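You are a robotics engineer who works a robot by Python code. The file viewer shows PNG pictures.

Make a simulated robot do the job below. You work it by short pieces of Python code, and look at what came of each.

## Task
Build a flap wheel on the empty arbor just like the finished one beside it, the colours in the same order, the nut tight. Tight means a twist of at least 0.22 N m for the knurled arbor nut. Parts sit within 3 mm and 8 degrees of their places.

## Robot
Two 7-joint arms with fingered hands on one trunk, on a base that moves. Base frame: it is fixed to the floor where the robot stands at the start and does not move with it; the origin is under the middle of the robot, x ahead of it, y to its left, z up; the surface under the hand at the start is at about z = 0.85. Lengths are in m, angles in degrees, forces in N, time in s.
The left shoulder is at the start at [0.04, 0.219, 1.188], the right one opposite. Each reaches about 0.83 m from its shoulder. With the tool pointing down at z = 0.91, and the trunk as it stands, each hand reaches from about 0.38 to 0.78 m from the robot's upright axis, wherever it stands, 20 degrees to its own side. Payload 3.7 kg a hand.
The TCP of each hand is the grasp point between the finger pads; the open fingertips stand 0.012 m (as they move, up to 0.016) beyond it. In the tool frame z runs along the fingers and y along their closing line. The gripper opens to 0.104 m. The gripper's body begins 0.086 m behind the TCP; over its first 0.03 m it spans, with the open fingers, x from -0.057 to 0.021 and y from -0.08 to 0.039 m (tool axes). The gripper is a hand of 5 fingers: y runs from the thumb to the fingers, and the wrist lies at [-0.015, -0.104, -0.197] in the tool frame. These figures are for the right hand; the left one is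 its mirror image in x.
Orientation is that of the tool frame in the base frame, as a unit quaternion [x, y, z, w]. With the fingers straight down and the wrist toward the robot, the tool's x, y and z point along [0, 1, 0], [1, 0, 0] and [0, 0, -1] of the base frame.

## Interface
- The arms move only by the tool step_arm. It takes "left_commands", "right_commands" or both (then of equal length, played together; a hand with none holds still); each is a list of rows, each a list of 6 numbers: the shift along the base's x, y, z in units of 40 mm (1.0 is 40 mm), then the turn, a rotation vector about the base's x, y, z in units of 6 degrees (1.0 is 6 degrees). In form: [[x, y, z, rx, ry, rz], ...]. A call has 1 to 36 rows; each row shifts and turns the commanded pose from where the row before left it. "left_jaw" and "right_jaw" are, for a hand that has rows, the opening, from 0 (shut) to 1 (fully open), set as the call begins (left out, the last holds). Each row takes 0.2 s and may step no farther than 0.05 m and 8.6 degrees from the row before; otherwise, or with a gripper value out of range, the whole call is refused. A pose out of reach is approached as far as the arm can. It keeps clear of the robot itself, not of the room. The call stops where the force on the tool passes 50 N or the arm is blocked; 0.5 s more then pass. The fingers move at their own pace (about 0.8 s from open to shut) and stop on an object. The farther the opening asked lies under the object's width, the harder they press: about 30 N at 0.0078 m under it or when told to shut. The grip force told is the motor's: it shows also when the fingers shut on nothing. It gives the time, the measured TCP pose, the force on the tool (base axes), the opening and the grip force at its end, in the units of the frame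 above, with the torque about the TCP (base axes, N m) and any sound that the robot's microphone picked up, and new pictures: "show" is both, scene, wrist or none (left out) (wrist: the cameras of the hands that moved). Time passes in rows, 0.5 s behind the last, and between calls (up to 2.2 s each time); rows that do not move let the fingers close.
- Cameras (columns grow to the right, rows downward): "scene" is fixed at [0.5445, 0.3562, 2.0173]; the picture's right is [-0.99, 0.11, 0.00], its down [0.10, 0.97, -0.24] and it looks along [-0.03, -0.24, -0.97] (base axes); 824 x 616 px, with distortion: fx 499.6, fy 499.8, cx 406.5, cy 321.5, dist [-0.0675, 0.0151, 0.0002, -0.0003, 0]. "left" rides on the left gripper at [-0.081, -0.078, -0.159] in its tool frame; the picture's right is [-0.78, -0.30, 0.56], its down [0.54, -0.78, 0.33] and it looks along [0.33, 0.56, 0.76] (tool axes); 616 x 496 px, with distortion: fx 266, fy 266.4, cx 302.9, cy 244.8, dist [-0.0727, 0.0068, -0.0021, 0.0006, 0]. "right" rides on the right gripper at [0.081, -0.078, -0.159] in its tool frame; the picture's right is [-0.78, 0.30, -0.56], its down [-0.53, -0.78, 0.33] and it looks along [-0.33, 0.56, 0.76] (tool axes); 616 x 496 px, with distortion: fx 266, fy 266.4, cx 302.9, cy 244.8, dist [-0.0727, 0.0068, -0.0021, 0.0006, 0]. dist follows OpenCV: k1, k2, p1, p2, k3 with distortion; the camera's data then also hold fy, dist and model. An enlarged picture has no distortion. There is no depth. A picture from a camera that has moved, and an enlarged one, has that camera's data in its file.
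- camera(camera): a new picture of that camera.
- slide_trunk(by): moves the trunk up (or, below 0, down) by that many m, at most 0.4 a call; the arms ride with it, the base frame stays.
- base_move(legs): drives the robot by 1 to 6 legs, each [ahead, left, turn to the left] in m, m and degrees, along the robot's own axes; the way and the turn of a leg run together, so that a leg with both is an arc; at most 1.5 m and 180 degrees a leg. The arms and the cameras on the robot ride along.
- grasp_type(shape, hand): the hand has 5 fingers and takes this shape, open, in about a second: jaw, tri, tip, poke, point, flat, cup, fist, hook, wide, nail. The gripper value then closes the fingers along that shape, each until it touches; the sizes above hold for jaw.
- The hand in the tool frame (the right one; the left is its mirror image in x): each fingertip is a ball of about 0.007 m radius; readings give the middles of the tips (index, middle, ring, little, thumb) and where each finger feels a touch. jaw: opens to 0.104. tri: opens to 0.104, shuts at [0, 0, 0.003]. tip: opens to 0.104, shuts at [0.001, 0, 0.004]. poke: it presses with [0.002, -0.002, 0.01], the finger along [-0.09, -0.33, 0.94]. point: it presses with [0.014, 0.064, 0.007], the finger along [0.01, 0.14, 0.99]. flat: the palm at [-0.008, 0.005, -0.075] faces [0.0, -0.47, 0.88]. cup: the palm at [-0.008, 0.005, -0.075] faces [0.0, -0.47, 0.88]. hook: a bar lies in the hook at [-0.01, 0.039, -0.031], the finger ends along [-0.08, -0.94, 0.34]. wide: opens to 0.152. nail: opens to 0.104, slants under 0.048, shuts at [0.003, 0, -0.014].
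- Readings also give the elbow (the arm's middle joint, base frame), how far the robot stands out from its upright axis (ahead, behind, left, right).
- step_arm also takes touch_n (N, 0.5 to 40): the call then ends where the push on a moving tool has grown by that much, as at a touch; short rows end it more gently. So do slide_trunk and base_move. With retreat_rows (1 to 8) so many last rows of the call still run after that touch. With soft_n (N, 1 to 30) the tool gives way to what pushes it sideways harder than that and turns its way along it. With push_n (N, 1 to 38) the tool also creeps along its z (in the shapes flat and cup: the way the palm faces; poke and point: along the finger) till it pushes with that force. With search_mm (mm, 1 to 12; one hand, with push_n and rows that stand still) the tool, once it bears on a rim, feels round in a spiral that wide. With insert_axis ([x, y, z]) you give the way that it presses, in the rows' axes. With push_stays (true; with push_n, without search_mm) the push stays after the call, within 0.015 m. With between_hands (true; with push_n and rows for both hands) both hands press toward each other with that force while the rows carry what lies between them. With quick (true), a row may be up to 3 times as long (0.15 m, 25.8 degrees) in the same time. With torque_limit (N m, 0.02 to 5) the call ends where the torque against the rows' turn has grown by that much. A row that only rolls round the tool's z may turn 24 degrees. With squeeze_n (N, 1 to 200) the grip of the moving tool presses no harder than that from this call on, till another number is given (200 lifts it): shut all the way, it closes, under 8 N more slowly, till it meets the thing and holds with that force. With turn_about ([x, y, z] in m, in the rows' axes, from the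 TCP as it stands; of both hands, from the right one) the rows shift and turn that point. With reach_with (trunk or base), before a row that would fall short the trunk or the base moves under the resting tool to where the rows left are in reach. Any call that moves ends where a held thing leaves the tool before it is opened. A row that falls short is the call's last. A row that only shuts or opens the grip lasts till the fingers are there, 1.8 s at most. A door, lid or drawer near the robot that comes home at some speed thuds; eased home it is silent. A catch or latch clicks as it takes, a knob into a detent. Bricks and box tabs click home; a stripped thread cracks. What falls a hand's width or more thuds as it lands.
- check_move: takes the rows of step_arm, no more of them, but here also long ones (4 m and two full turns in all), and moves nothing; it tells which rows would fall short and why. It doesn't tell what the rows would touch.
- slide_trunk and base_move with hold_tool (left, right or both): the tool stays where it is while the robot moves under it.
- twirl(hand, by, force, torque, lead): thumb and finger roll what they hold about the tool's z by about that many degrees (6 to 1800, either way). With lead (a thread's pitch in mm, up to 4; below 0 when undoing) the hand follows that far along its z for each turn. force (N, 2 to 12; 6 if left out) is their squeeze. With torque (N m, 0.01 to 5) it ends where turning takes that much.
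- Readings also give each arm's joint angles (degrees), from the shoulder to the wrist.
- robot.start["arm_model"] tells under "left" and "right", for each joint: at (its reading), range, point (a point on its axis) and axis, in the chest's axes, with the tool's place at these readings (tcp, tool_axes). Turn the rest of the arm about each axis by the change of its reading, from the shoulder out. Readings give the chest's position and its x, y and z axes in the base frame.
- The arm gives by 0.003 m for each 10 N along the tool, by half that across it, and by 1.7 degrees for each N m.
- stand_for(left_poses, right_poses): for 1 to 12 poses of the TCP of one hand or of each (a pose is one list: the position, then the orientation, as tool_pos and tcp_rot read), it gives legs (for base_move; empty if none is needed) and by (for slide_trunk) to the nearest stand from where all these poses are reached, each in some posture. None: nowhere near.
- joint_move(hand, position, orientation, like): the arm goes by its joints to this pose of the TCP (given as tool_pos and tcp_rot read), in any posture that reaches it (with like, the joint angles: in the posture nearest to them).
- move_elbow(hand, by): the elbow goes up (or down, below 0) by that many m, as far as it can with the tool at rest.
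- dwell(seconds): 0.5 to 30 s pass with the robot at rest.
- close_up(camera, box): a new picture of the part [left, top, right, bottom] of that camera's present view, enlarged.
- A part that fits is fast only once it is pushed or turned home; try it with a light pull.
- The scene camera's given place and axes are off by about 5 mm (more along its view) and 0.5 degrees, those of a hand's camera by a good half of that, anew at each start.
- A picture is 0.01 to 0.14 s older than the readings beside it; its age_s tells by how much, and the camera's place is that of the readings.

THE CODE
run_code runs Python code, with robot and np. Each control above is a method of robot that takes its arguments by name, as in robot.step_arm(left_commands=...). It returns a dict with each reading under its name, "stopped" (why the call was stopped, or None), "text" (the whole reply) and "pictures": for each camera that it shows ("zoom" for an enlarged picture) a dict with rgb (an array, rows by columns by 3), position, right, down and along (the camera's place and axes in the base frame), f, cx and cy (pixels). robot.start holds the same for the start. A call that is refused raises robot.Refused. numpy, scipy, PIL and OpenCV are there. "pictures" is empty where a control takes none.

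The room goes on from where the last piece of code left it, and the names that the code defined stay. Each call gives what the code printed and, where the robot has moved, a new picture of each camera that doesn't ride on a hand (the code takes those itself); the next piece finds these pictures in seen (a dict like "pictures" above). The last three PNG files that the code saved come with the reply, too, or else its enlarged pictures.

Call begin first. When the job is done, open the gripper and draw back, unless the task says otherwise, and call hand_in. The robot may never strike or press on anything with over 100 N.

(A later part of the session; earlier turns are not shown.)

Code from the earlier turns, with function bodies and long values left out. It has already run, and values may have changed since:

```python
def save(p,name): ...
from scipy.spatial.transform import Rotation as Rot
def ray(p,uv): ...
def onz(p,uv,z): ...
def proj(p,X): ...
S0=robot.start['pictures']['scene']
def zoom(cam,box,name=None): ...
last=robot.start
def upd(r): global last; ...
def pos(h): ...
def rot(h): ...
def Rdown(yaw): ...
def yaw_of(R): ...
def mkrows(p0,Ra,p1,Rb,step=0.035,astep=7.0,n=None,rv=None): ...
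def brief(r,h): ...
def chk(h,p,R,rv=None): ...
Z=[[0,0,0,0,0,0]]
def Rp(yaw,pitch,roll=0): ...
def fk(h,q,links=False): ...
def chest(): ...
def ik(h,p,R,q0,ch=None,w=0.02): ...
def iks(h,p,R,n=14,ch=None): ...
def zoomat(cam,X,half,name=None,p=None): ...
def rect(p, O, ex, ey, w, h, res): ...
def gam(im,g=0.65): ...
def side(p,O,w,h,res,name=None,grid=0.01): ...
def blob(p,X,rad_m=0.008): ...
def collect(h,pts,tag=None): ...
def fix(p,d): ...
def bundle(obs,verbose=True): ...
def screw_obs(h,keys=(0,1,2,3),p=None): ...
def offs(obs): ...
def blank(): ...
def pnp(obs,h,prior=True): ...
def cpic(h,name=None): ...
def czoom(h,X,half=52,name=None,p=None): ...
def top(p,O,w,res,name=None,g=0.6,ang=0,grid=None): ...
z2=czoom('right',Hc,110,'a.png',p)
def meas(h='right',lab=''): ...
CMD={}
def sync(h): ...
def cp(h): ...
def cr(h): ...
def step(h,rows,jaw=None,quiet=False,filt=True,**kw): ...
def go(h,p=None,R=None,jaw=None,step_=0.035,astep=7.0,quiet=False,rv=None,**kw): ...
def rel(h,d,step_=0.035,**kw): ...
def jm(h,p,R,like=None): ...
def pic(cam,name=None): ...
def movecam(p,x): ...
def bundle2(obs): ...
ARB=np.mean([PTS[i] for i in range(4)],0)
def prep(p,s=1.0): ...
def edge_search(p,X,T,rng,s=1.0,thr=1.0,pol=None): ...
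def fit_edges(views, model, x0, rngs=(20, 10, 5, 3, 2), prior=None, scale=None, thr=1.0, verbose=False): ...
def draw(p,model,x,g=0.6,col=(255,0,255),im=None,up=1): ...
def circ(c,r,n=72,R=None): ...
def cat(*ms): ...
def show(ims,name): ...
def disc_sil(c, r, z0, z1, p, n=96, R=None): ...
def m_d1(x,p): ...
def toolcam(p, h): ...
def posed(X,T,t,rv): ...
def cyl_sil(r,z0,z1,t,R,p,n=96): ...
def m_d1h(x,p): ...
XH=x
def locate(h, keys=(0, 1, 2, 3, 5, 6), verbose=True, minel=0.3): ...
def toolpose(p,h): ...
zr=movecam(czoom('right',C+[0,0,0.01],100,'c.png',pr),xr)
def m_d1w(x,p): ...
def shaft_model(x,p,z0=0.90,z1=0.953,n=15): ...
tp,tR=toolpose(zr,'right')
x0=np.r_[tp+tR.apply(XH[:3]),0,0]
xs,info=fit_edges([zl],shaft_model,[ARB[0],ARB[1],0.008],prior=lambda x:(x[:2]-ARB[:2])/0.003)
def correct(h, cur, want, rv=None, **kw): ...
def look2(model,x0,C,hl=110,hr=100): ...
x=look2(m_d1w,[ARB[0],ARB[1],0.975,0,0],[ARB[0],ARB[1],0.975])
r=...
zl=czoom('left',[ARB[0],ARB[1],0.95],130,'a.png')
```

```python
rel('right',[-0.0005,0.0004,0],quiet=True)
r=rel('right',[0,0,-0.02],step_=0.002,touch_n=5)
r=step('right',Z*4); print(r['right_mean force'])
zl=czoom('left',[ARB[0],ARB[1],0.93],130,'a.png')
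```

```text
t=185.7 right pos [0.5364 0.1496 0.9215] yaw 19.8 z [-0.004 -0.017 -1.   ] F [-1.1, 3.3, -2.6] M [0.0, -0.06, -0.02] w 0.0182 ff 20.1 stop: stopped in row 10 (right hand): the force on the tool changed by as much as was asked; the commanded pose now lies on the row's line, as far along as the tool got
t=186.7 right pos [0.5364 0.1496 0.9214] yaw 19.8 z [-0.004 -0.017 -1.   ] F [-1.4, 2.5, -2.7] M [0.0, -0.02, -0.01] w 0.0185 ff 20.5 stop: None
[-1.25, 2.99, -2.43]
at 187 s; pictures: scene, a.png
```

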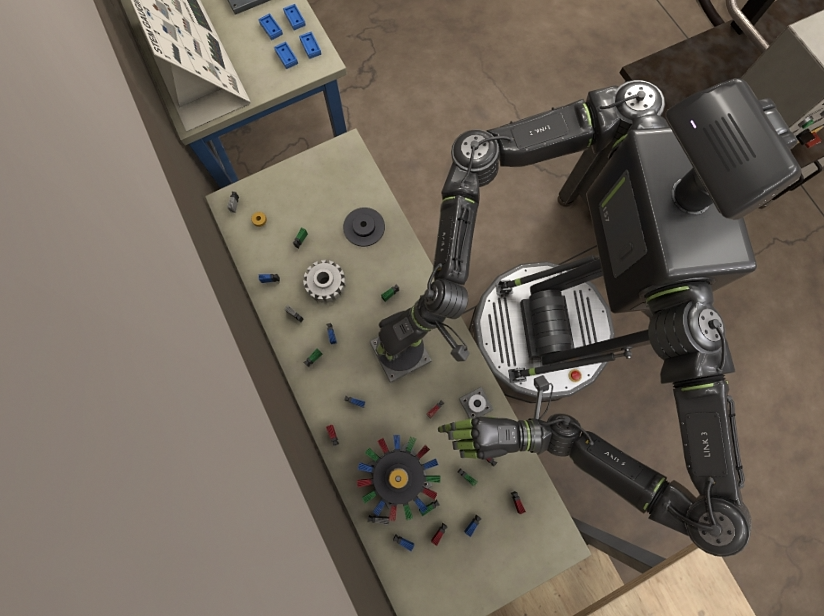

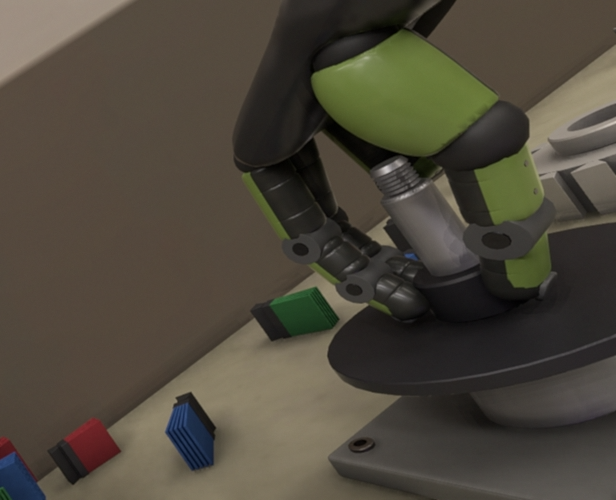

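```python
r=step('right',Z*4,jaw=0.48)
r=rel('right',[0,0,0.085],step_=0.01,touch_n=6)
go('right',[0.60,0.0,1.01],Rdown(10),jaw=0.75,quiet=True)
xl,pl=locate('left'); zl=movecam(czoom('left',[ARB[0],ARB[1],0.92],110,None,pl),xl)
x,info=fit_edges([zl],lambda x,p:m_d1w(np.r_[ARB[:2],x[0],0,0],p),[0.90],rngs=(12,8,5,3,2)); print(x,info)
side(zl,[ARB[0],ARB[1],0.925],0.14,0.11,0.00014,'a.png',grid=0.005)
go('right',[0.70,-0.045,0.96],Rdown(0))
HC=np.array([0.704,-0.044,0.88])
zh1=czoom('right',HC,85,'b.png'); zh2=czoom('left',HC,52,'c.png')
```

```text
t=189.1 right pos [0.5378 0.1484 0.9188] yaw 19.8 z [-0.005 -0.018 -1.   ] F [-0.5, -0.6, 0.0] M [-0.03, 0.0, -0.03] w 0.0505 ff 0.0 stop: None
t=193.0 right pos [0.5378 0.1492 1.0045] yaw 19.8 z [-0.004 -0.017 -1.   ] F [0.5, -0.6, -0.5] M [-0.01, -0.01, 0.0] w 0.0505 ff 0.0 stop: None
locate left [3] [-0.13  0.42 -0.4 ] [0.02 0.03 0.02]
[0.9009] {'n': 96, 'inl': 0.41, 'med': 0.47}
t=195.9 right pos [ 0.6996 -0.0459  0.9578] yaw 0.3 z [-0.004 -0.004 -1.   ] F [0.5, 0.2, -0.7] M [0.02, 0.01, -0.01] w 0.0761 ff 0.1 stop: None
at 196 s; pictures: scene, a.png, b.png, c.png
```

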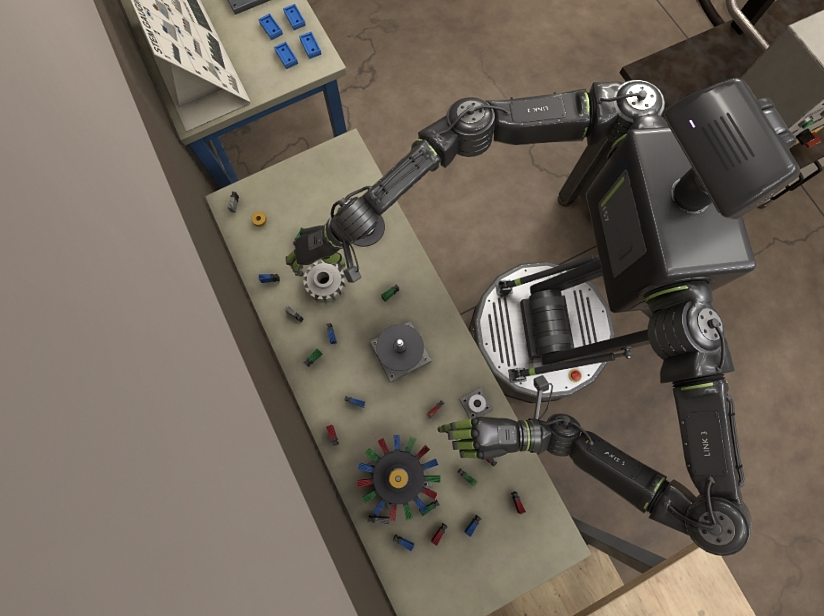

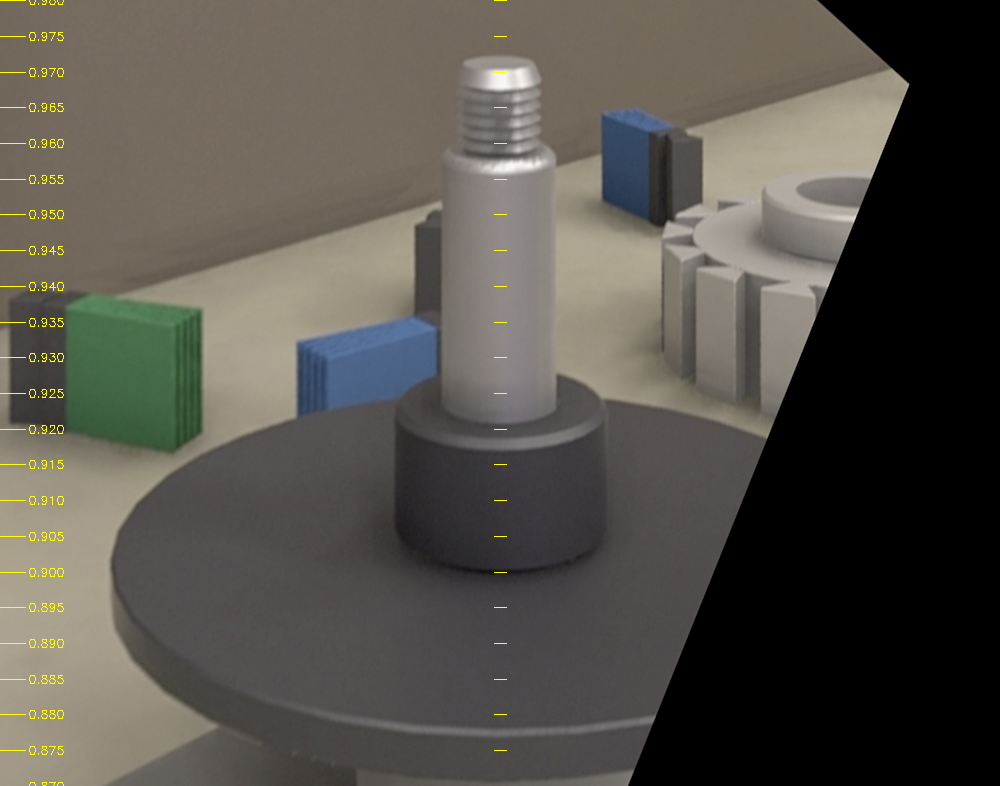

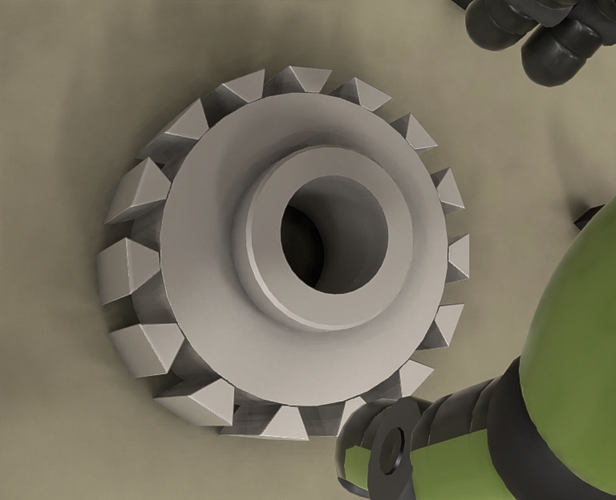

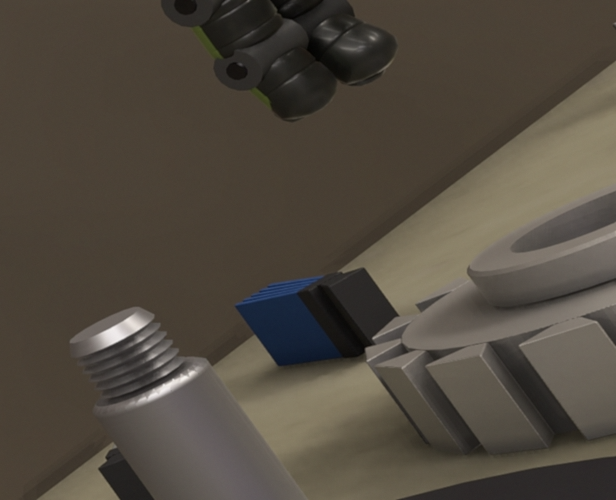

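```python
HS=dict(rc=0.0411,ro=0.0488,wi=0.00215,wo=0.0065,rb=0.0152,hb=0.010,Rb=0.024)
def seg(a,b,n,m=0.12):
    a=np.array(a,float);b=np.array(b,float); t=np.linspace(m,1-m,n)[:,None]; d=(b-a)/np.linalg.norm(b-a)
    return a+t*(b-a),np.tile(d,(n,1))
def hub_local(S,boss=True):
    # origin: middle of the top face; slot k at angle 24k, teeth at 24k+12
    one=cat(seg([S['rc'],S['wi'],0],[S['ro'],S['wo'],0],4,0.2),seg([S['ro'],S['wo'],0],[S['ro'],-S['wo'],0],5),seg([S['ro'],-S['wo'],0],[S['rc'],-S['wi'],0],4,0.2))
    ms=[]
    for k in range(15):
        R=Rot.from_euler('z',24*k+12,degrees=True); ms.append((R.apply(one[0]),R.apply(one[1])))
    a=np.radians((np.arange(15)[:,None]*24+np.array([-5,-1.7,1.7,5])).ravel())
    ms.append((np.c_[np.cos(a),np.sin(a),0*a]*S['rc'],np.c_[-np.sin(a),np.cos(a),0*a]))
    if boss: ms.append(circ([0,0,S['hb']],S['rb'],48))
    return cat(*ms)
def m_hub_shape(x,p):
    S=dict(rc=x[4],ro=x[5],wi=x[6],wo=x[7],rb=x[8],hb=x[9]); X,T=hub_local(S)
    t=x[:3].copy()
    if p is z2: t=t+x[10:13]
    return posed(X,T,t,[0,0,x[3]])
z2=fix(z2,np.zeros(6))
best=None
for a in np.radians([-6,-8,-10]):
    x0=np.r_[0.704,-0.0445,0.880,a,0.0411,0.0488,0.00215,0.0065,0.0152,0.010,0,0,0]
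    x,info=fit_edges([zh1,z2],m_hub_shape,x0,rngs=(16,10,6,4,3,2,2),prior=lambda x:np.r_[x[10:13]/0.002,(x[2]-0.880)/0.0003],scale=np.r_[[0.001]*3,0.02,[0.001]*9])
    print(x[:3]*1000,np.degrees(x[3]),x[4:]*1000,info)
    if best is None or info['inl']>best[1]: best=(x,info['inl'])
x=best[0]; show([draw(zh1,m_hub_shape,x),draw(z2,m_hub_shape,x)],'a.png'); XHUB=x
```

```text
[704.703  -44.1304 879.9988] -7.394734297631909 [41.6467 49.2349  1.8767  6.5358 15.2912 12.4017 -0.613  -0.2555 -1.4233] {'n': 606, 'inl': 0.85, 'med': 0.23}
[704.703  -44.1304 879.9988] -7.394734212425893 [41.6467 49.2349  1.8767  6.5358 15.2912 12.4017 -0.613  -0.2555 -1.4233] {'n': 606, 'inl': 0.85, 'med': 0.23}
[704.703  -44.1304 879.9988] -7.394734209648367 [41.6467 49.2349  1.8767  6.5358 15.2912 12.4017 -0.613  -0.2555 -1.4233] {'n': 606, 'inl': 0.85, 'med': 0.23}
at 196 s; pictures: a.png
```

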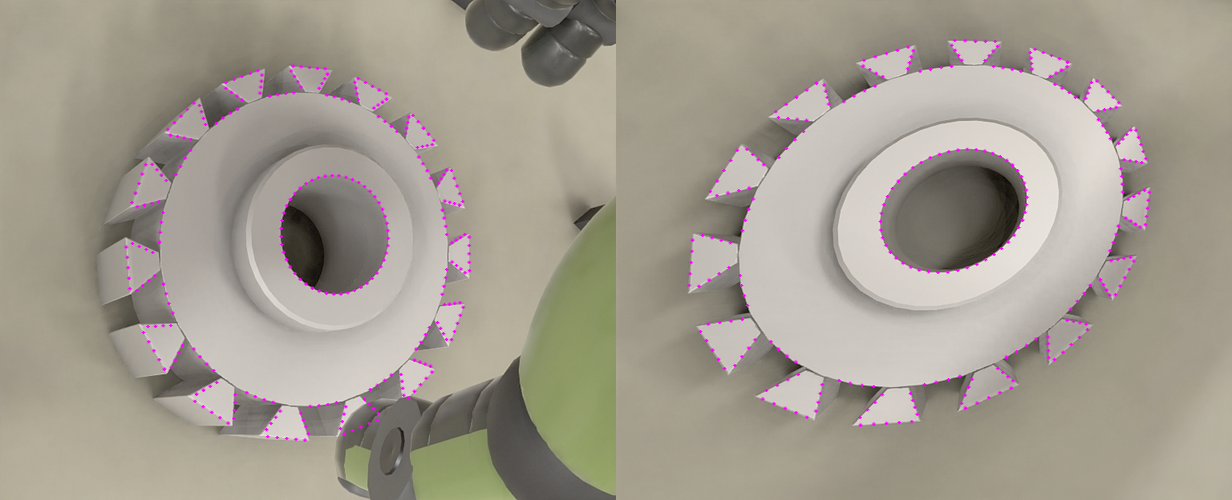

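```python
HS.update(rc=XHUB[4],ro=XHUB[5],wi=XHUB[6],wo=XHUB[7],rb=XHUB[8],hb=XHUB[9])
zp=zoom('scene',[330,410,540,570])
tips=dict(B=[(267,94),(420,194),(372,381),(187,393),(124,210)],G=[(328,102),(431,259),(315,415),(141,343),(154,150)],R=[(382,138),(415,326),(250,419),(118,277),(205,108)])
allp=np.vstack([onz(zp,v,0.935) for v in tips.values()]); PAT=allp.mean(0); print(PAT,np.linalg.norm(allp-PAT,axis=1).round(4))
for k,v in tips.items():
    d=onz(zp,v,0.935)-PAT; a=np.degrees(np.arctan2(d[:,1],d[:,0])); print(k,a.round(1),(a%72).round(1))
R=Rdown(0); tgt=np.array([XHUB[0],XHUB[1],0.893])
go('right',tgt+[0,0,0.03],R,jaw=0.65)
r=go('right',tgt,R,step_=0.005,touch_n=4)
zc=czoom('right',tgt,85,'a.png'); print(last['right_fingertips'])
```

```text
[0.5679 0.4221 0.935 ] [0.0861 0.0876 0.0865 0.0876 0.087  0.087  0.0875 0.088  0.0873 0.0875 0.0867 0.0872 0.0879 0.0875 0.0876]
B [ -93.2 -165.2  122.6   51.2  -21.1] [50.8 50.8 50.6 51.2 50.9]
G [-116.5  171.6   98.9   27.1  -45.2] [27.5 27.6 26.9 27.1 26.8]
R [-140.6  147.4   75.6    2.6  -69.3] [3.4 3.4 3.6 2.6 2.7]
t=196.7 right pos [ 0.7056 -0.0449  0.923 ] yaw 0.2 z [ 0.004  0.001 -1.   ] F [-0.2, 0.9, 0.6] M [-0.01, 0.01, 0.0] w 0.0657 ff 0.0 stop: None
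t=198.5 right pos [ 0.7052 -0.0429  0.8911] yaw 0.2 z [ 0.004  0.001 -1.   ] F [0.4, 0.6, 0.9] M [0.0, -0.03, 0.03] w 0.0662 ff 0.0 stop: None
[[0.0088, 0.0407, 0.0044], [-0.0095, 0.042, 0.0045], [-0.0252, -0.0069, -0.0543], [-0.0352, -0.0078, -0.0612], [-0.0008, -0.0418, 0.0027]]
at 198 s; pictures: scene, a.png
```

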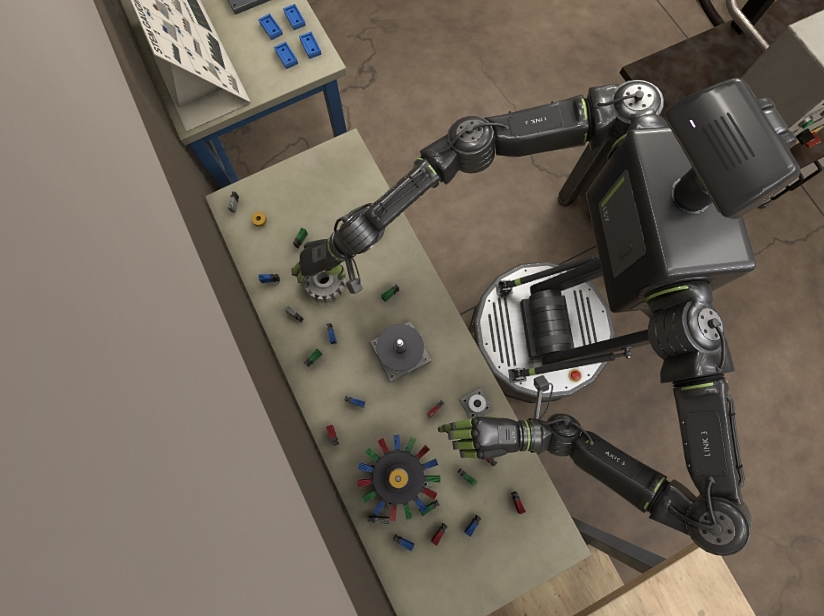

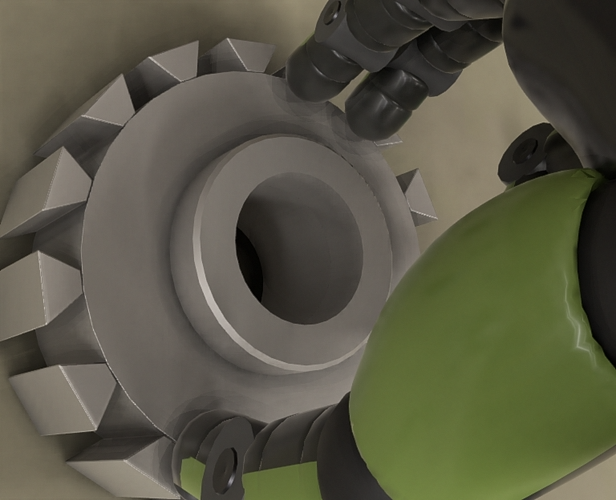

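```python
def step(h,rows,jaw=None,quiet=False,filt=True,**kw):
    r=None
    for i in range(0,len(rows),36):
        ch=[[float(v) for v in x] for x in rows[i:i+36]]; a={h+'_commands':ch}
        if jaw is not None: a[h+'_jaw']=float(jaw)
        r=upd(robot.step_arm(**a,**kw))
        p,R,n=CMD[h]; p0=p.copy()
        for x in ch: p=p+np.array(x[:3])*0.04; R=Rot.from_rotvec(np.radians(np.array(x[3:])*6))*R
        e=pos(h)-p; er=(rot(h)*R.inv()).as_rotvec(); d=p-p0
        if r['stopped'] and "row's line" in r['stopped'] and np.linalg.norm(d)>1e-5 and np.abs(np.array(ch)[:,3:]).max()<1e-3:
            d/=np.linalg.norm(d); CMD[h]=[p0+d*np.dot(pos(h)-p0,d),R,n]
        elif r['stopped'] or 'push_n' in kw or 'soft_n' in kw or 'turn_about' in kw or np.linalg.norm(e)>0.006 or np.linalg.norm(er)>0.04: sync(h)
        elif filt and np.abs(ch).max()>0:
            k=max(0.25,1/(n+1)); CMD[h]=[p+k*e,Rot.from_rotvec(k*er)*R,n+1]
        else: CMD[h]=[p,R,n]
        if r['stopped']: break
    if not quiet: brief(r,h)
    return r
r=step('right',Z*8,jaw=0.0,squeeze_n=24); print(r['right_fingertips'],r.get('right_touch'))
r=rel('right',[0,0,0.015],step_=0.004); r=step('right',Z*5); print(r['right_mean force'],r['right_fingertips'])
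zc=czoom('right',cp('right')+[0,0,-0.01],110); tc=toolcam(zc,'right')
HL=hub_local(HS)
def m_hubt(x,p):
    R=Rot.from_rotvec([x[3],x[4],0])*Rdown(0).inv()*Rot.from_euler('z',x[5]); return R.apply(HL[0])+x[:3],R.apply(HL[1])
x,info=fit_edges([tc],m_hubt,[0,0,0.012,0,0,XHUB[3]],rngs=(16,12,8,5,3,2,2),scale=[0.001]*3+[0.02]*3); print(x[:3]*1000,np.degrees(x[3:]),info); show([draw(tc,m_hubt,x)],'a.png'); XH=x
```

```text
t=200.6 right pos [ 0.7062 -0.0433  0.8926] yaw -0.0 z [ 0.004  0.001 -1.   ] F [0.0, 0.7, 1.8] M [-0.01, 0.01, -0.05] w 0.0374 ff 24.0 stop: None
[[0.0094, 0.027, 0.0041], [-0.0101, 0.0288, 0.0036], [-0.0249, -0.0077, -0.0627], [-0.0359, -0.0062, -0.0678], [-0.0001, -0.0266, 0.0029]] [[0.007, 0.0233, 0.0047], [-0.0086, 0.0238, 0.0034], None, None, [-0.0017, -0.0214, 0.0028]]
t=201.9 right pos [ 0.7054 -0.0445  0.9053] yaw 0.1 z [-0.001  0.001 -1.   ] F [-0.6, -0.8, -5.4] M [-0.03, -0.03, -0.01] w 0.0368 ff 23.7 stop: None
t=203.0 right pos [ 0.7053 -0.0443  0.9051] yaw 0.1 z [-0.001  0.001 -1.   ] F [0.2, 0.0, -4.7] M [-0.03, 0.0, 0.02] w 0.0368 ff 24.2 stop: None
[-0.3, 0.07, -5.0] [[0.0094, 0.027, 0.0041], [-0.0093, 0.0286, 0.0027], [-0.0252, -0.0042, -0.066], [-0.0372, -0.006, -0.0706], [0.0011, -0.0263, 0.0028]]
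[-0.2698  1.4085 14.0353] [ 0.3077  0.3268 -6.5034] {'n': 303, 'inl': 0.68, 'med': 0.32}
at 203 s; pictures: scene, a.png
```

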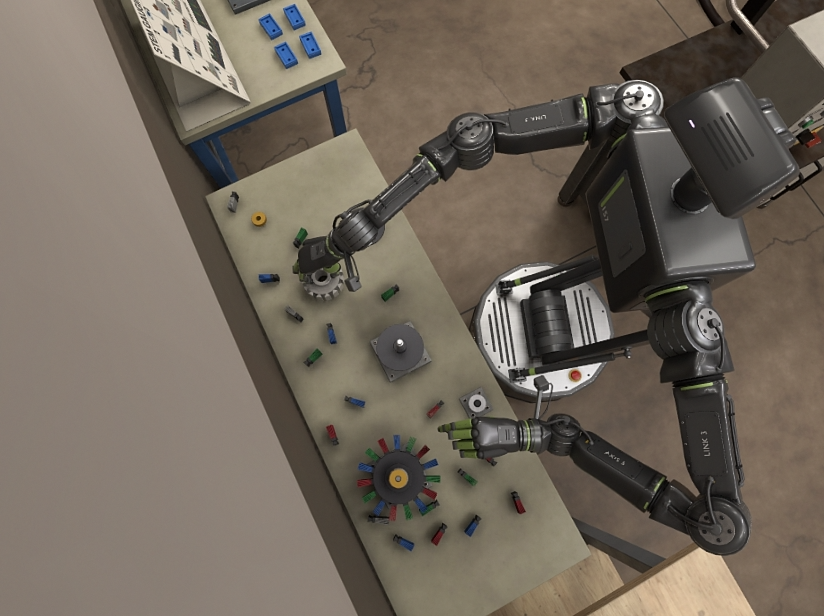

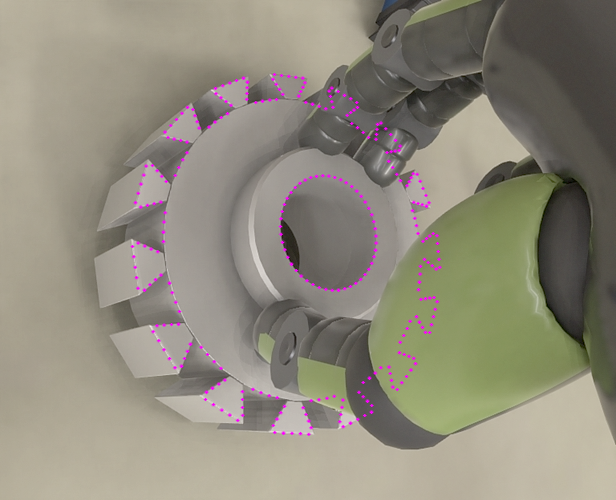

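```python
def inhand_hub():
    global XH
    zc=czoom('right',cp('right')+[0,0,-0.01],110); tc=toolcam(zc,'right')
    XH,info=fit_edges([tc],m_hubt,XH,rngs=(8,5,3,2,2),scale=[0.001]*3+[0.02]*3); print(XH[:3]*1000,np.degrees(XH[3:]),info); show([draw(tc,m_hubt,XH)],'a.png')
r=upd(robot.dwell(seconds=6)); inhand_hub(); print(r['right_touch'],r['right_finger_force'])
rel('right',[0,0,0.01]); rel('right',[0,0,-0.01]); inhand_hub()
```

```text
[-0.7626  1.3289 14.1808] [ 0.5795  0.7952 -6.1686] {'n': 303, 'inl': 0.7, 'med': 0.33}
[[0.008, 0.0232, 0.0038], [-0.0067, 0.0235, 0.0033], None, None, [-0.0003, -0.023, 0.0031]] 24.4
t=209.6 right pos [ 0.7047 -0.0442  0.916 ] yaw 0.1 z [-0.001 -0.001 -1.   ] F [-1.1, -1.0, -5.3] M [-0.01, 0.04, -0.02] w 0.0367 ff 24.7 stop: None
t=210.3 right pos [ 0.704  -0.0442  0.9051] yaw 0.1 z [-0.001  0.001 -1.   ] F [0.4, 0.3, -4.8] M [0.0, 0.05, 0.0] w 0.0368 ff 24.0 stop: None
[-0.7673  1.2539 14.1695] [ 0.581   0.5712 -7.2737] {'n': 303, 'inl': 0.7, 'med': 0.34}
at 210 s; pictures: scene, a.png
```

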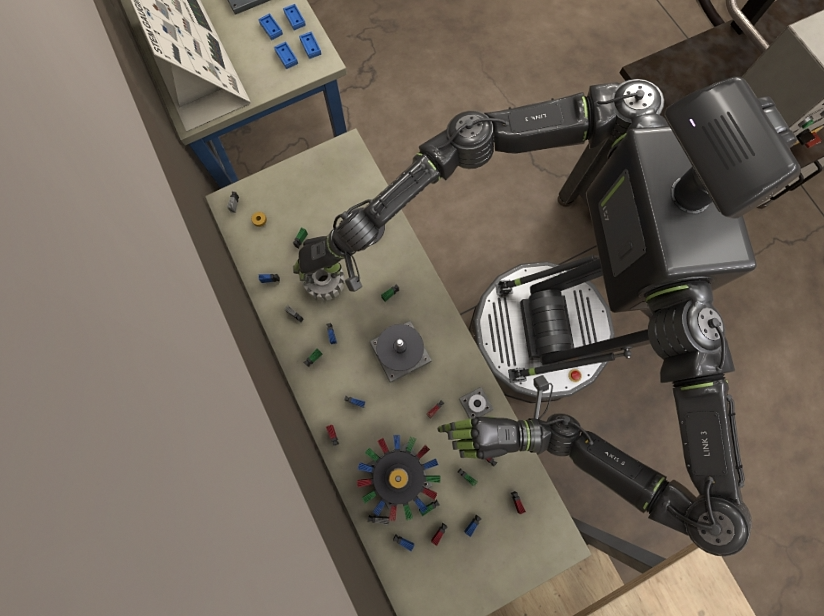

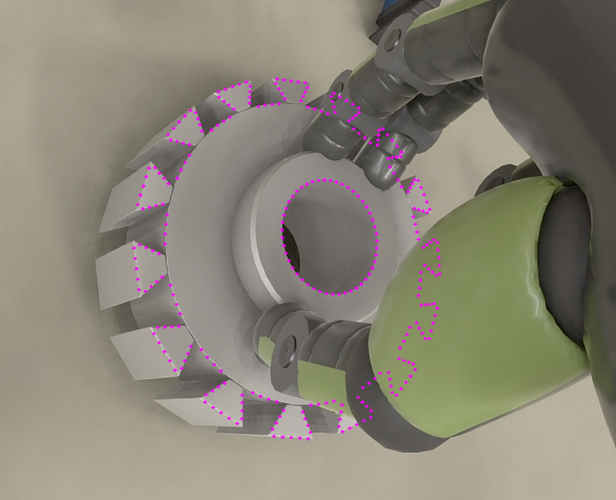

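```python
rel('right',[-0.02,0.02,0.06],step_=0.008,quiet=True); inhand_hub()
R=Rdown(10.3); tgt=np.array([ARB[0],ARB[1],0.982+0.030])-R.apply(XH[:3])
go('right',[0.60,0.07,tgt[2]],R,step_=0.012,quiet=True)
go('right',tgt,R,step_=0.012); inhand_hub()
def m_hubw(x,p):
    R=Rot.from_rotvec([x[3],x[4],0])*Rot.from_euler('z',x[5]); return R.apply(HL[0])+x[:3],R.apply(HL[1])
def hub_world():
    xr,pr=locate('right'); zr=movecam(czoom('right',cp('right')+[0,0,-0.01],110,None,pr),xr)
    tp,tR=toolpose(zr,'right'); x0=np.r_[tp+tR.apply(XH[:3]),0,0,XH[5]+np.radians(yaw_of(tR))]
    x,info=fit_edges([zr],m_hubw,x0,rngs=(8,5,3,2,2),scale=[0.001]*3+[0.02]*3)
    Rh=Rot.from_rotvec([x[3],x[4],0]); bot=x[:3]+Rh.apply([0,0,-0.03])
    print('top',x[:3]*1000,'bottom off',(bot[:2]-ARB[:2])*1000,'ang',np.degrees(x[3:]),info)
    xl,pl=locate('left',verbose=False); zl=movecam(czoom('left',x[:3]-[0,0,0.02],120,None,pl),xl)
    show([draw(zl,m_hubw,x),draw(zr,m_hubw,x)],'a.png'); return x,bot
x,bot=hub_world()
```

```text
[-1.8781  1.496  15.8943] [-0.7954 -0.1304 -8.6304] {'n': 303, 'inl': 0.17, 'med': 0.62}
t=217.7 right pos [0.5351 0.1436 1.0268] yaw 10.2 z [ 0.006  0.001 -1.   ] F [-0.2, 0.9, -0.1] M [-0.01, 0.01, 0.01] w 0.0 ff 24.2 stop: None
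[-5.6503  4.5635 23.3123] [-2.0828 -3.9007 -7.703 ] {'n': 303, 'inl': 0.15, 'med': 0.56}
locate right [2, 3] [-1.02 -0.01  0.03] [ 0.    0.07 -0.03]
top [ 539.916   139.6355 1005.0916] bottom off [ 0.9008 -6.7475] ang [-2.1007  1.8368  1.7753] {'n': 303, 'inl': 0.15, 'med': 0.54}
at 218 s; pictures: scene, a.png
```

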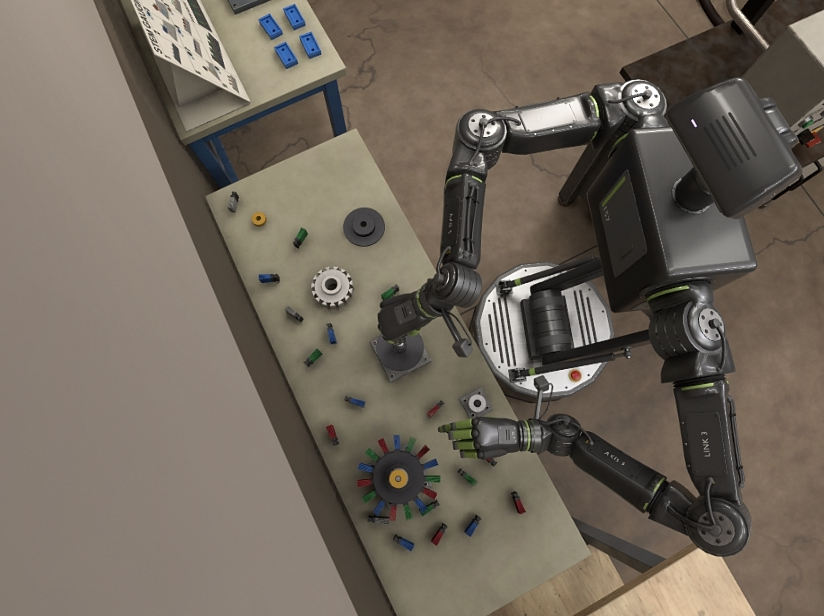

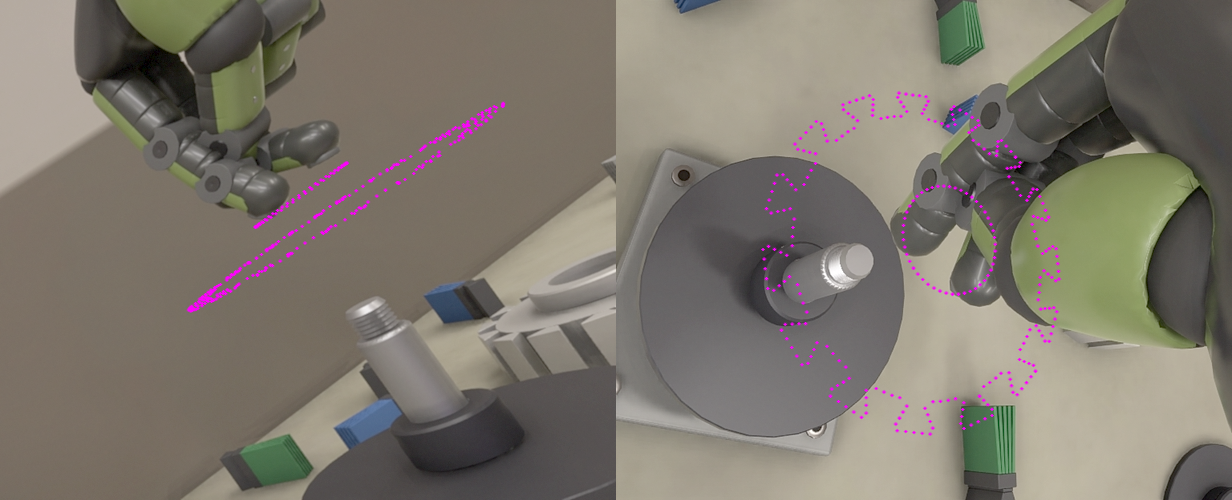

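```python
r=step('right',Z*4,jaw=0.6)
r=upd(robot.grasp_type(shape='wide',hand='right')); print(r['right_fingertips'])
r=step('right',Z*5,jaw=0.66); print(r['right_fingertips'])
zl=czoom('left',cp('right')+[0,0,0.02],150)
side(zl,cp('right')+[0,0,0.02],0.2,0.14,0.0002,'a.png')
zoom('scene',[240,210,420,370],'b.png');
```

```text
t=219.8 right pos [0.5353 0.1436 1.0268] yaw 10.2 z [ 0.006  0.001 -1.   ] F [0.0, 0.2, -0.3] M [-0.02, 0.02, -0.01] w 0.0616 ff 0.1 stop: None
[[0.0068, 0.0823, -0.0136], [-0.0113, 0.081, -0.0116], [-0.0283, 0.0723, -0.0112], [-0.0462, 0.0703, -0.0294], [-0.0005, -0.0834, -0.0144]]
t=222.9 right pos [0.5352 0.1437 1.0268] yaw 10.2 z [ 0.006  0.001 -1.   ] F [0.2, 0.4, 0.4] M [0.0, -0.01, 0.01] w 0.1018 ff 0.0 stop: None
[[0.0056, 0.0573, 0.0026], [-0.0109, 0.0565, 0.0035], [-0.0268, 0.0575, -0.0004], [-0.0431, 0.0552, -0.0185], [-0.0001, -0.0584, 0.0014]]
at 223 s; pictures: scene, a.png, b.png
```

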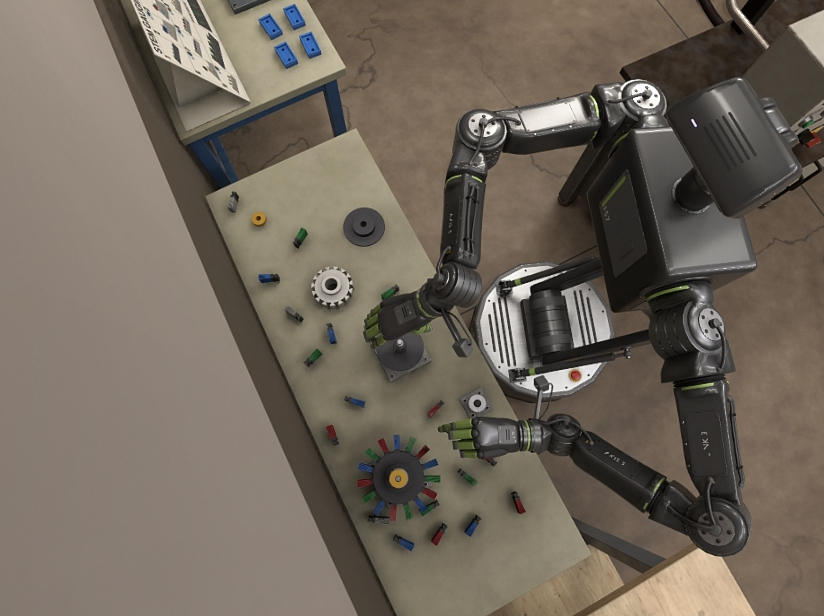

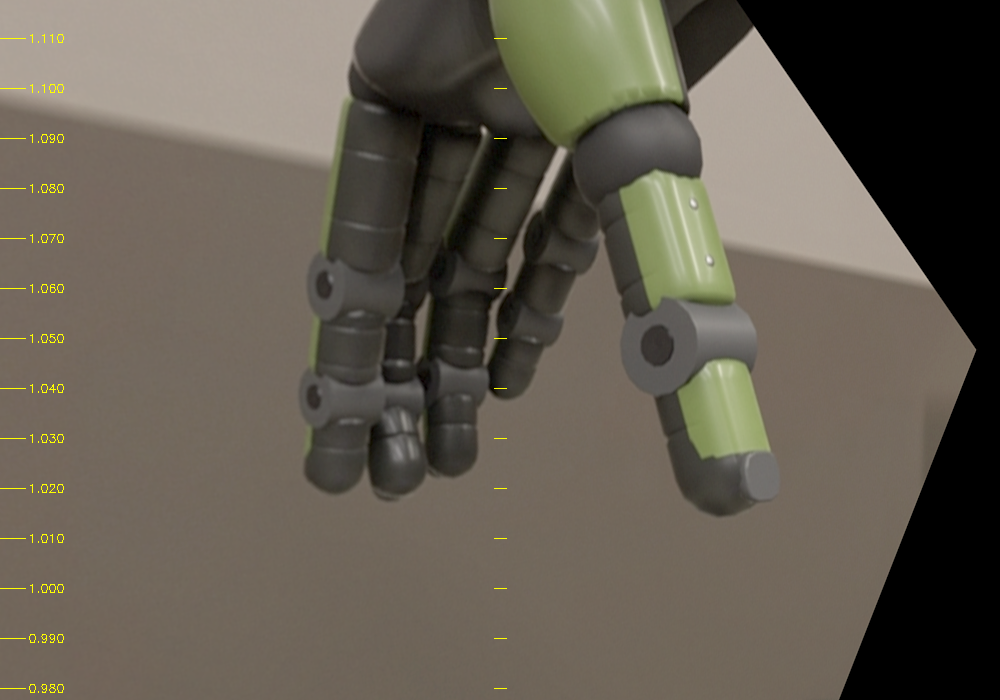

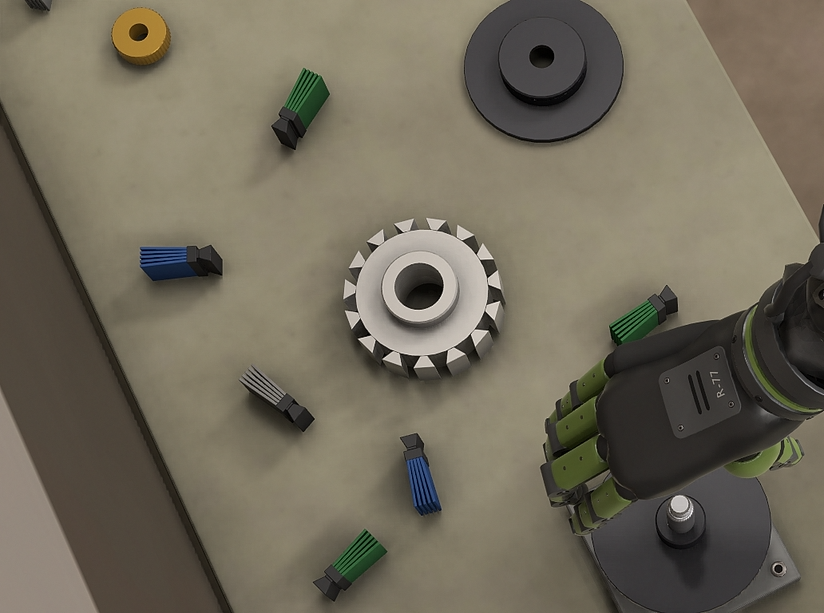

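```python
HC=onz(S0,(332,287),0.88); print(HC)
go('right',[HC[0],HC[1],1.02],Rdown(5),jaw=0.78,quiet=True)
go('right',[HC[0],HC[1],0.95],Rdown(5))
zh=czoom('right',HC,90)
def m_hubf(x,p,z=0.88): return m_hubw(np.r_[x[0],x[1],z,0,0,x[2]],p)
def find_hub(zh,c,z,angs=range(0,24,4)):
    best=None
    for a in angs:
        x,info=fit_edges([zh],lambda x,p:m_hubf(x,p,z),[c[0],c[1],np.radians(a)],rngs=(20,12,8,5,3,2),scale=[0.001,0.001,0.02])
        if best is None or info['inl']>best[1]['inl']: best=(x,info)
    return best
x,info=find_hub(zh,HC,0.88); print(x[:2]*1000,np.degrees(x[2])%24,info); show([draw(zh,m_hubf,x)],'a.png'); XHUB2=x
print(last['right_fingertips'])
```

```text
[ 0.683  -0.0249  0.88  ]
t=225.8 right pos [ 0.6824 -0.0266  0.9489] yaw 4.9 z [ 0.003  0.    -1.   ] F [0.5, 0.2, -1.1] M [-0.01, 0.01, 0.02] w 0.1177 ff 0.1 stop: None
[686.5949 -24.0407] 3.797884145213086 {'n': 303, 'inl': 0.67, 'med': 0.85}
[[0.0064, 0.0654, -0.0017], [-0.0113, 0.0665, -0.0004], [-0.0262, 0.0671, -0.0031], [-0.043, 0.0633, -0.0226], [0.0002, -0.0667, -0.0016]]
at 226 s; pictures: scene, a.png
```

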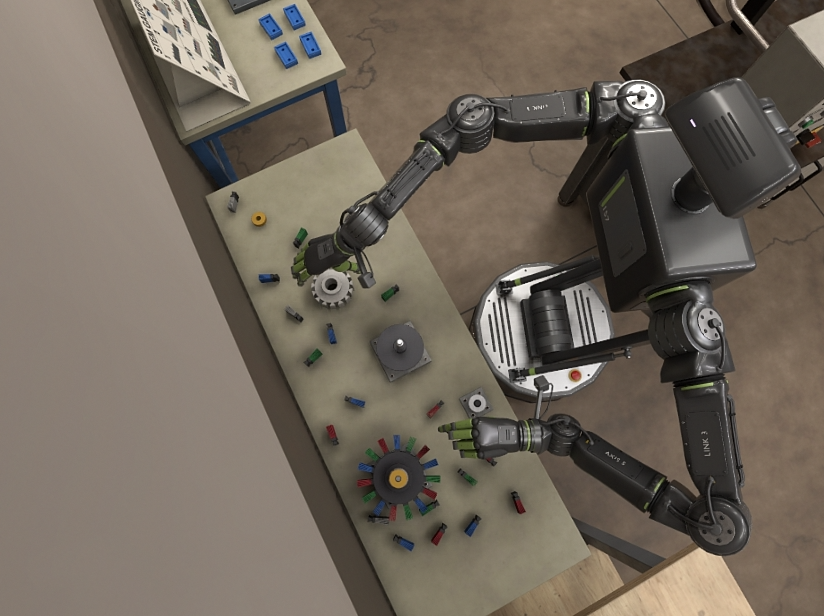

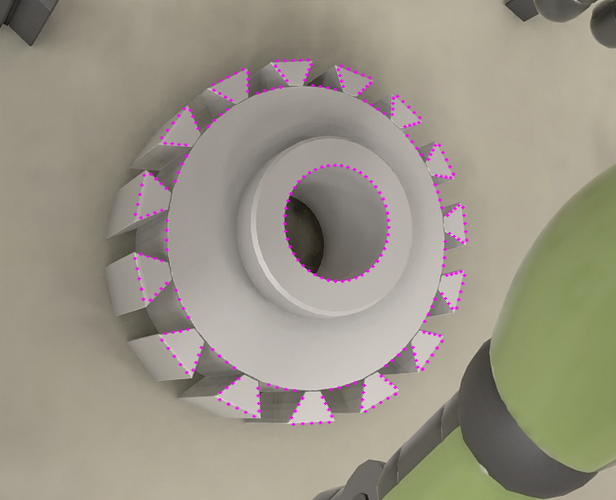

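```python
R=Rdown(18.8); tgt=np.array([XHUB2[0],XHUB2[1],0.872])-R.apply([-0.003,0,0])
go('right',tgt+[0,0,0.04],R,jaw=0.80)
r=go('right',tgt,R,step_=0.005,touch_n=4)
assert not r['stopped']
r=step('right',Z*8,jaw=0.0,squeeze_n=28); print(r['right_fingertips'],r.get('right_touch'))
r=rel('right',[0,0,0.012],step_=0.004); r=step('right',Z*5); print(r['right_mean force'],r['right_fingertips'],r.get('right_touch'))
XH=np.array([-0.003,0,-0.008,0,0,np.radians(3.8-18.8)])
zc=czoom('right',cp('right')+[0,0,0.005],130); tc=toolcam(zc,'right')
XH,info=fit_edges([tc],m_hubt,XH,rngs=(16,12,8,5,3,2,2),scale=[0.001]*3+[0.02]*3); print(XH[:3]*1000,np.degrees(XH[3:]),info); show([draw(tc,m_hubt,XH)],'a.png')
pic('right','b.png');
```

```text
t=226.7 right pos [ 0.6858 -0.0211  0.9113] yaw 18.6 z [-0.006 -0.001 -1.   ] F [0.5, 0.0, -0.2] M [0.01, -0.02, 0.0] w 0.1199 ff 0.0 stop: None
t=228.6 right pos [ 0.6858 -0.0215  0.8732] yaw 18.6 z [-0.004  0.001 -1.   ] F [0.8, 0.0, 0.2] M [-0.03, -0.02, 0.04] w 0.1199 ff 0.0 stop: None
t=231.2 right pos [ 0.685  -0.0223  0.8753] yaw 18.6 z [-0.004  0.001 -1.   ] F [-0.1, -2.2, 4.7] M [0.05, 0.09, 0.03] w 0.0952 ff 27.7 stop: None
[[0.005, 0.0532, 0.0041], [-0.0113, 0.0544, 0.0031], [-0.0274, 0.0493, -0.0004], [-0.0437, 0.0579, -0.0199], [-0.0001, -0.0537, 0.0031]] [[0.0059, 0.0487, -0.0036], [-0.0105, 0.0489, 0.0041], [-0.0258, 0.0444, -0.0004], None, [0.0007, -0.0498, -0.0038]]
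t=232.3 right pos [ 0.6851 -0.0217  0.8831] yaw 18.6 z [-0.006 -0.001 -1.   ] F [-0.2, 0.1, -5.6] M [0.01, 0.0, -0.01] w 0.0953 ff 28.0 stop: None
t=233.4 right pos [ 0.686  -0.0212  0.8843] yaw 18.6 z [-0.004  0.001 -1.   ] F [-0.1, 1.0, -4.9] M [0.05, -0.02, 0.01] w 0.0956 ff 27.9 stop: None
[0.06, -0.01, -4.92] [[0.0058, 0.0533, 0.0054], [-0.0113, 0.0544, 0.0031], [-0.0283, 0.0496, -0.0007], [-0.0437, 0.0579, -0.0199], [-0.0003, -0.053, 0.004]] [[0.0072, 0.0483, -0.0021], [-0.0102, 0.0508, 0.0035], [-0.0252, 0.0439, 0.0011], None, [0.0003, -0.0487, -0.0019]]
[-2.0804  0.4853 -2.3635] [ -0.4741  -2.0361 -14.817 ] {'n': 303, 'inl': 0.6, 'med': 0.24}
at 233 s; pictures: scene, a.png, b.png
```

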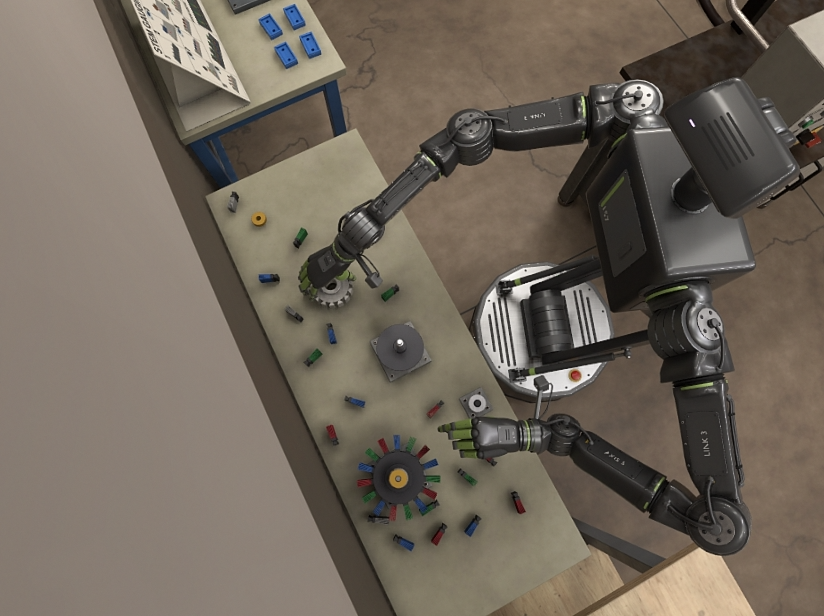

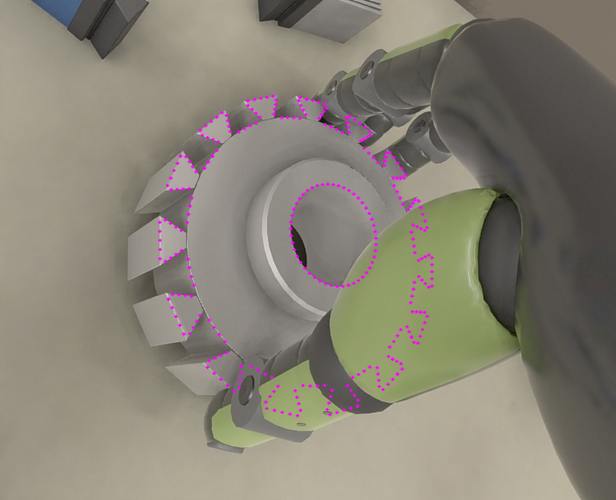

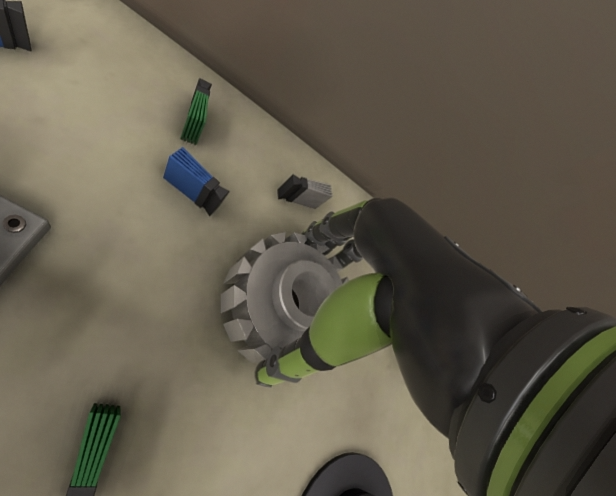

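```python
r=rel('right',[0,0,-0.012],step_=0.002,touch_n=5)
r=step('right',Z*5,jaw=0.80)
r=go('right',tgt+[0,0,-0.0075],R,step_=0.003,touch_n=4)
r=step('right',Z*9,jaw=0.0,squeeze_n=28); print(r['right_fingertips'],r.get('right_touch'))
r=rel('right',[0,0,0.016],step_=0.004); r=step('right',Z*5); print(r['right_mean force'],r['right_fingertips'],r.get('right_touch'))
def inhand_hub(rngs=(8,5,3,2,2)):
    global XH
    zc=czoom('right',cp('right')+[0,0,0.005],130); tc=toolcam(zc,'right')
    XH,info=fit_edges([tc],m_hubt,XH,rngs=rngs,scale=[0.001]*3+[0.02]*3); print(XH[:3]*1000,np.degrees(XH[3:]),info); show([draw(tc,m_hubt,XH)],'a.png'); return info
XH[2]=-0.010; inhand_hub((16,12,8,5,3,2,2))
for i in range(2):
    rel('right',[-0.008,0,0.006],step_=0.008,quiet=True); rel('right',[0.008,0,-0.006],step_=0.008,quiet=True); upd(robot.dwell(seconds=3)); inhand_hub()
print(last['right_touch'])
```

```text
t=235.4 right pos [ 0.6871 -0.0215  0.8756] yaw 18.6 z [-0.007  0.005 -1.   ] F [1.0, -0.4, -3.1] M [0.07, 0.08, -0.02] w 0.0956 ff 28.2 stop: stopped in row 6 (right hand): the force on the tool changed by as much as was asked; the commanded pose now lies on the row's line, as far along as the tool got
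t=237.4 right pos [ 0.6873 -0.0215  0.8752] yaw 18.7 z [-0.003 -0.    -1.   ] F [0.5, -0.3, 0.1] M [-0.02, -0.01, 0.0] w 0.1175 ff 0.0 stop: None
t=238.7 right pos [ 0.6859 -0.0216  0.8631] yaw 19.2 z [ 0.004 -0.001 -1.   ] F [-0.4, -0.4, 0.1] M [0.06, -0.01, 0.01] w 0.1175 ff 0.2 stop: None
t=241.1 right pos [ 0.6845 -0.0219  0.8657] yaw 19.2 z [-0.003  0.002 -1.   ] F [0.3, -2.3, 3.4] M [0.1, 0.27, 0.02] w 0.0909 ff 27.8 stop: None
[[0.006, 0.0504, 0.0047], [-0.0105, 0.0526, 0.0042], [-0.027, 0.0496, -0.0004], [-0.0433, 0.05, -0.0152], [0.0012, -0.0553, 0.0023]] [[0.0064, 0.043, -0.0134], [-0.0098, 0.048, 0.0033], None, None, [0.0022, -0.05, -0.0081]]
t=242.5 right pos [ 0.6854 -0.0211  0.8802] yaw 19.1 z [ 0.002 -0.001 -1.   ] F [0.5, 0.0, -4.7] M [-0.01, -0.03, 0.01] w 0.0911 ff 28.1 stop: None
t=243.5 right pos [ 0.6854 -0.0208  0.8803] yaw 19.1 z [ 0.002 -0.001 -1.   ] F [-0.1, 0.1, -4.8] M [0.0, 0.02, -0.01] w 0.0922 ff 28.4 stop: None
[-0.13, 0.38, -4.78] [[0.0064, 0.0494, 0.0048], [-0.0105, 0.0526, 0.0042], [-0.027, 0.0496, -0.0004], [-0.0433, 0.05, -0.0152], [-0.0004, -0.0534, 0.0024]] [[0.0064, 0.0427, -0.0129], [-0.0109, 0.0499, 0.0042], None, None, [0.0007, -0.0498, -0.0078]]
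[ -1.8276  -0.105  -12.6135] [ -0.7568  -2.3362 -15.2425] {'n': 303, 'inl': 0.54, 'med': 0.28}
[ -1.9783  -0.3496 -12.346 ] [ -0.8609  -1.948  -15.8707] {'n': 303, 'inl': 0.53, 'med': 0.3}
[ -2.2235   0.6952 -12.4145] [ -0.7351  -1.6176 -15.8088] {'n': 303, 'inl': 0.56, 'med': 0.26}
[[0.0048, 0.0448, -0.0132], [-0.0107, 0.0503, 0.0047], [-0.0248, 0.0444, 0.0016], None, [0.0007, -0.0492, -0.0072]]
at 253 s; pictures: scene, a.png
```

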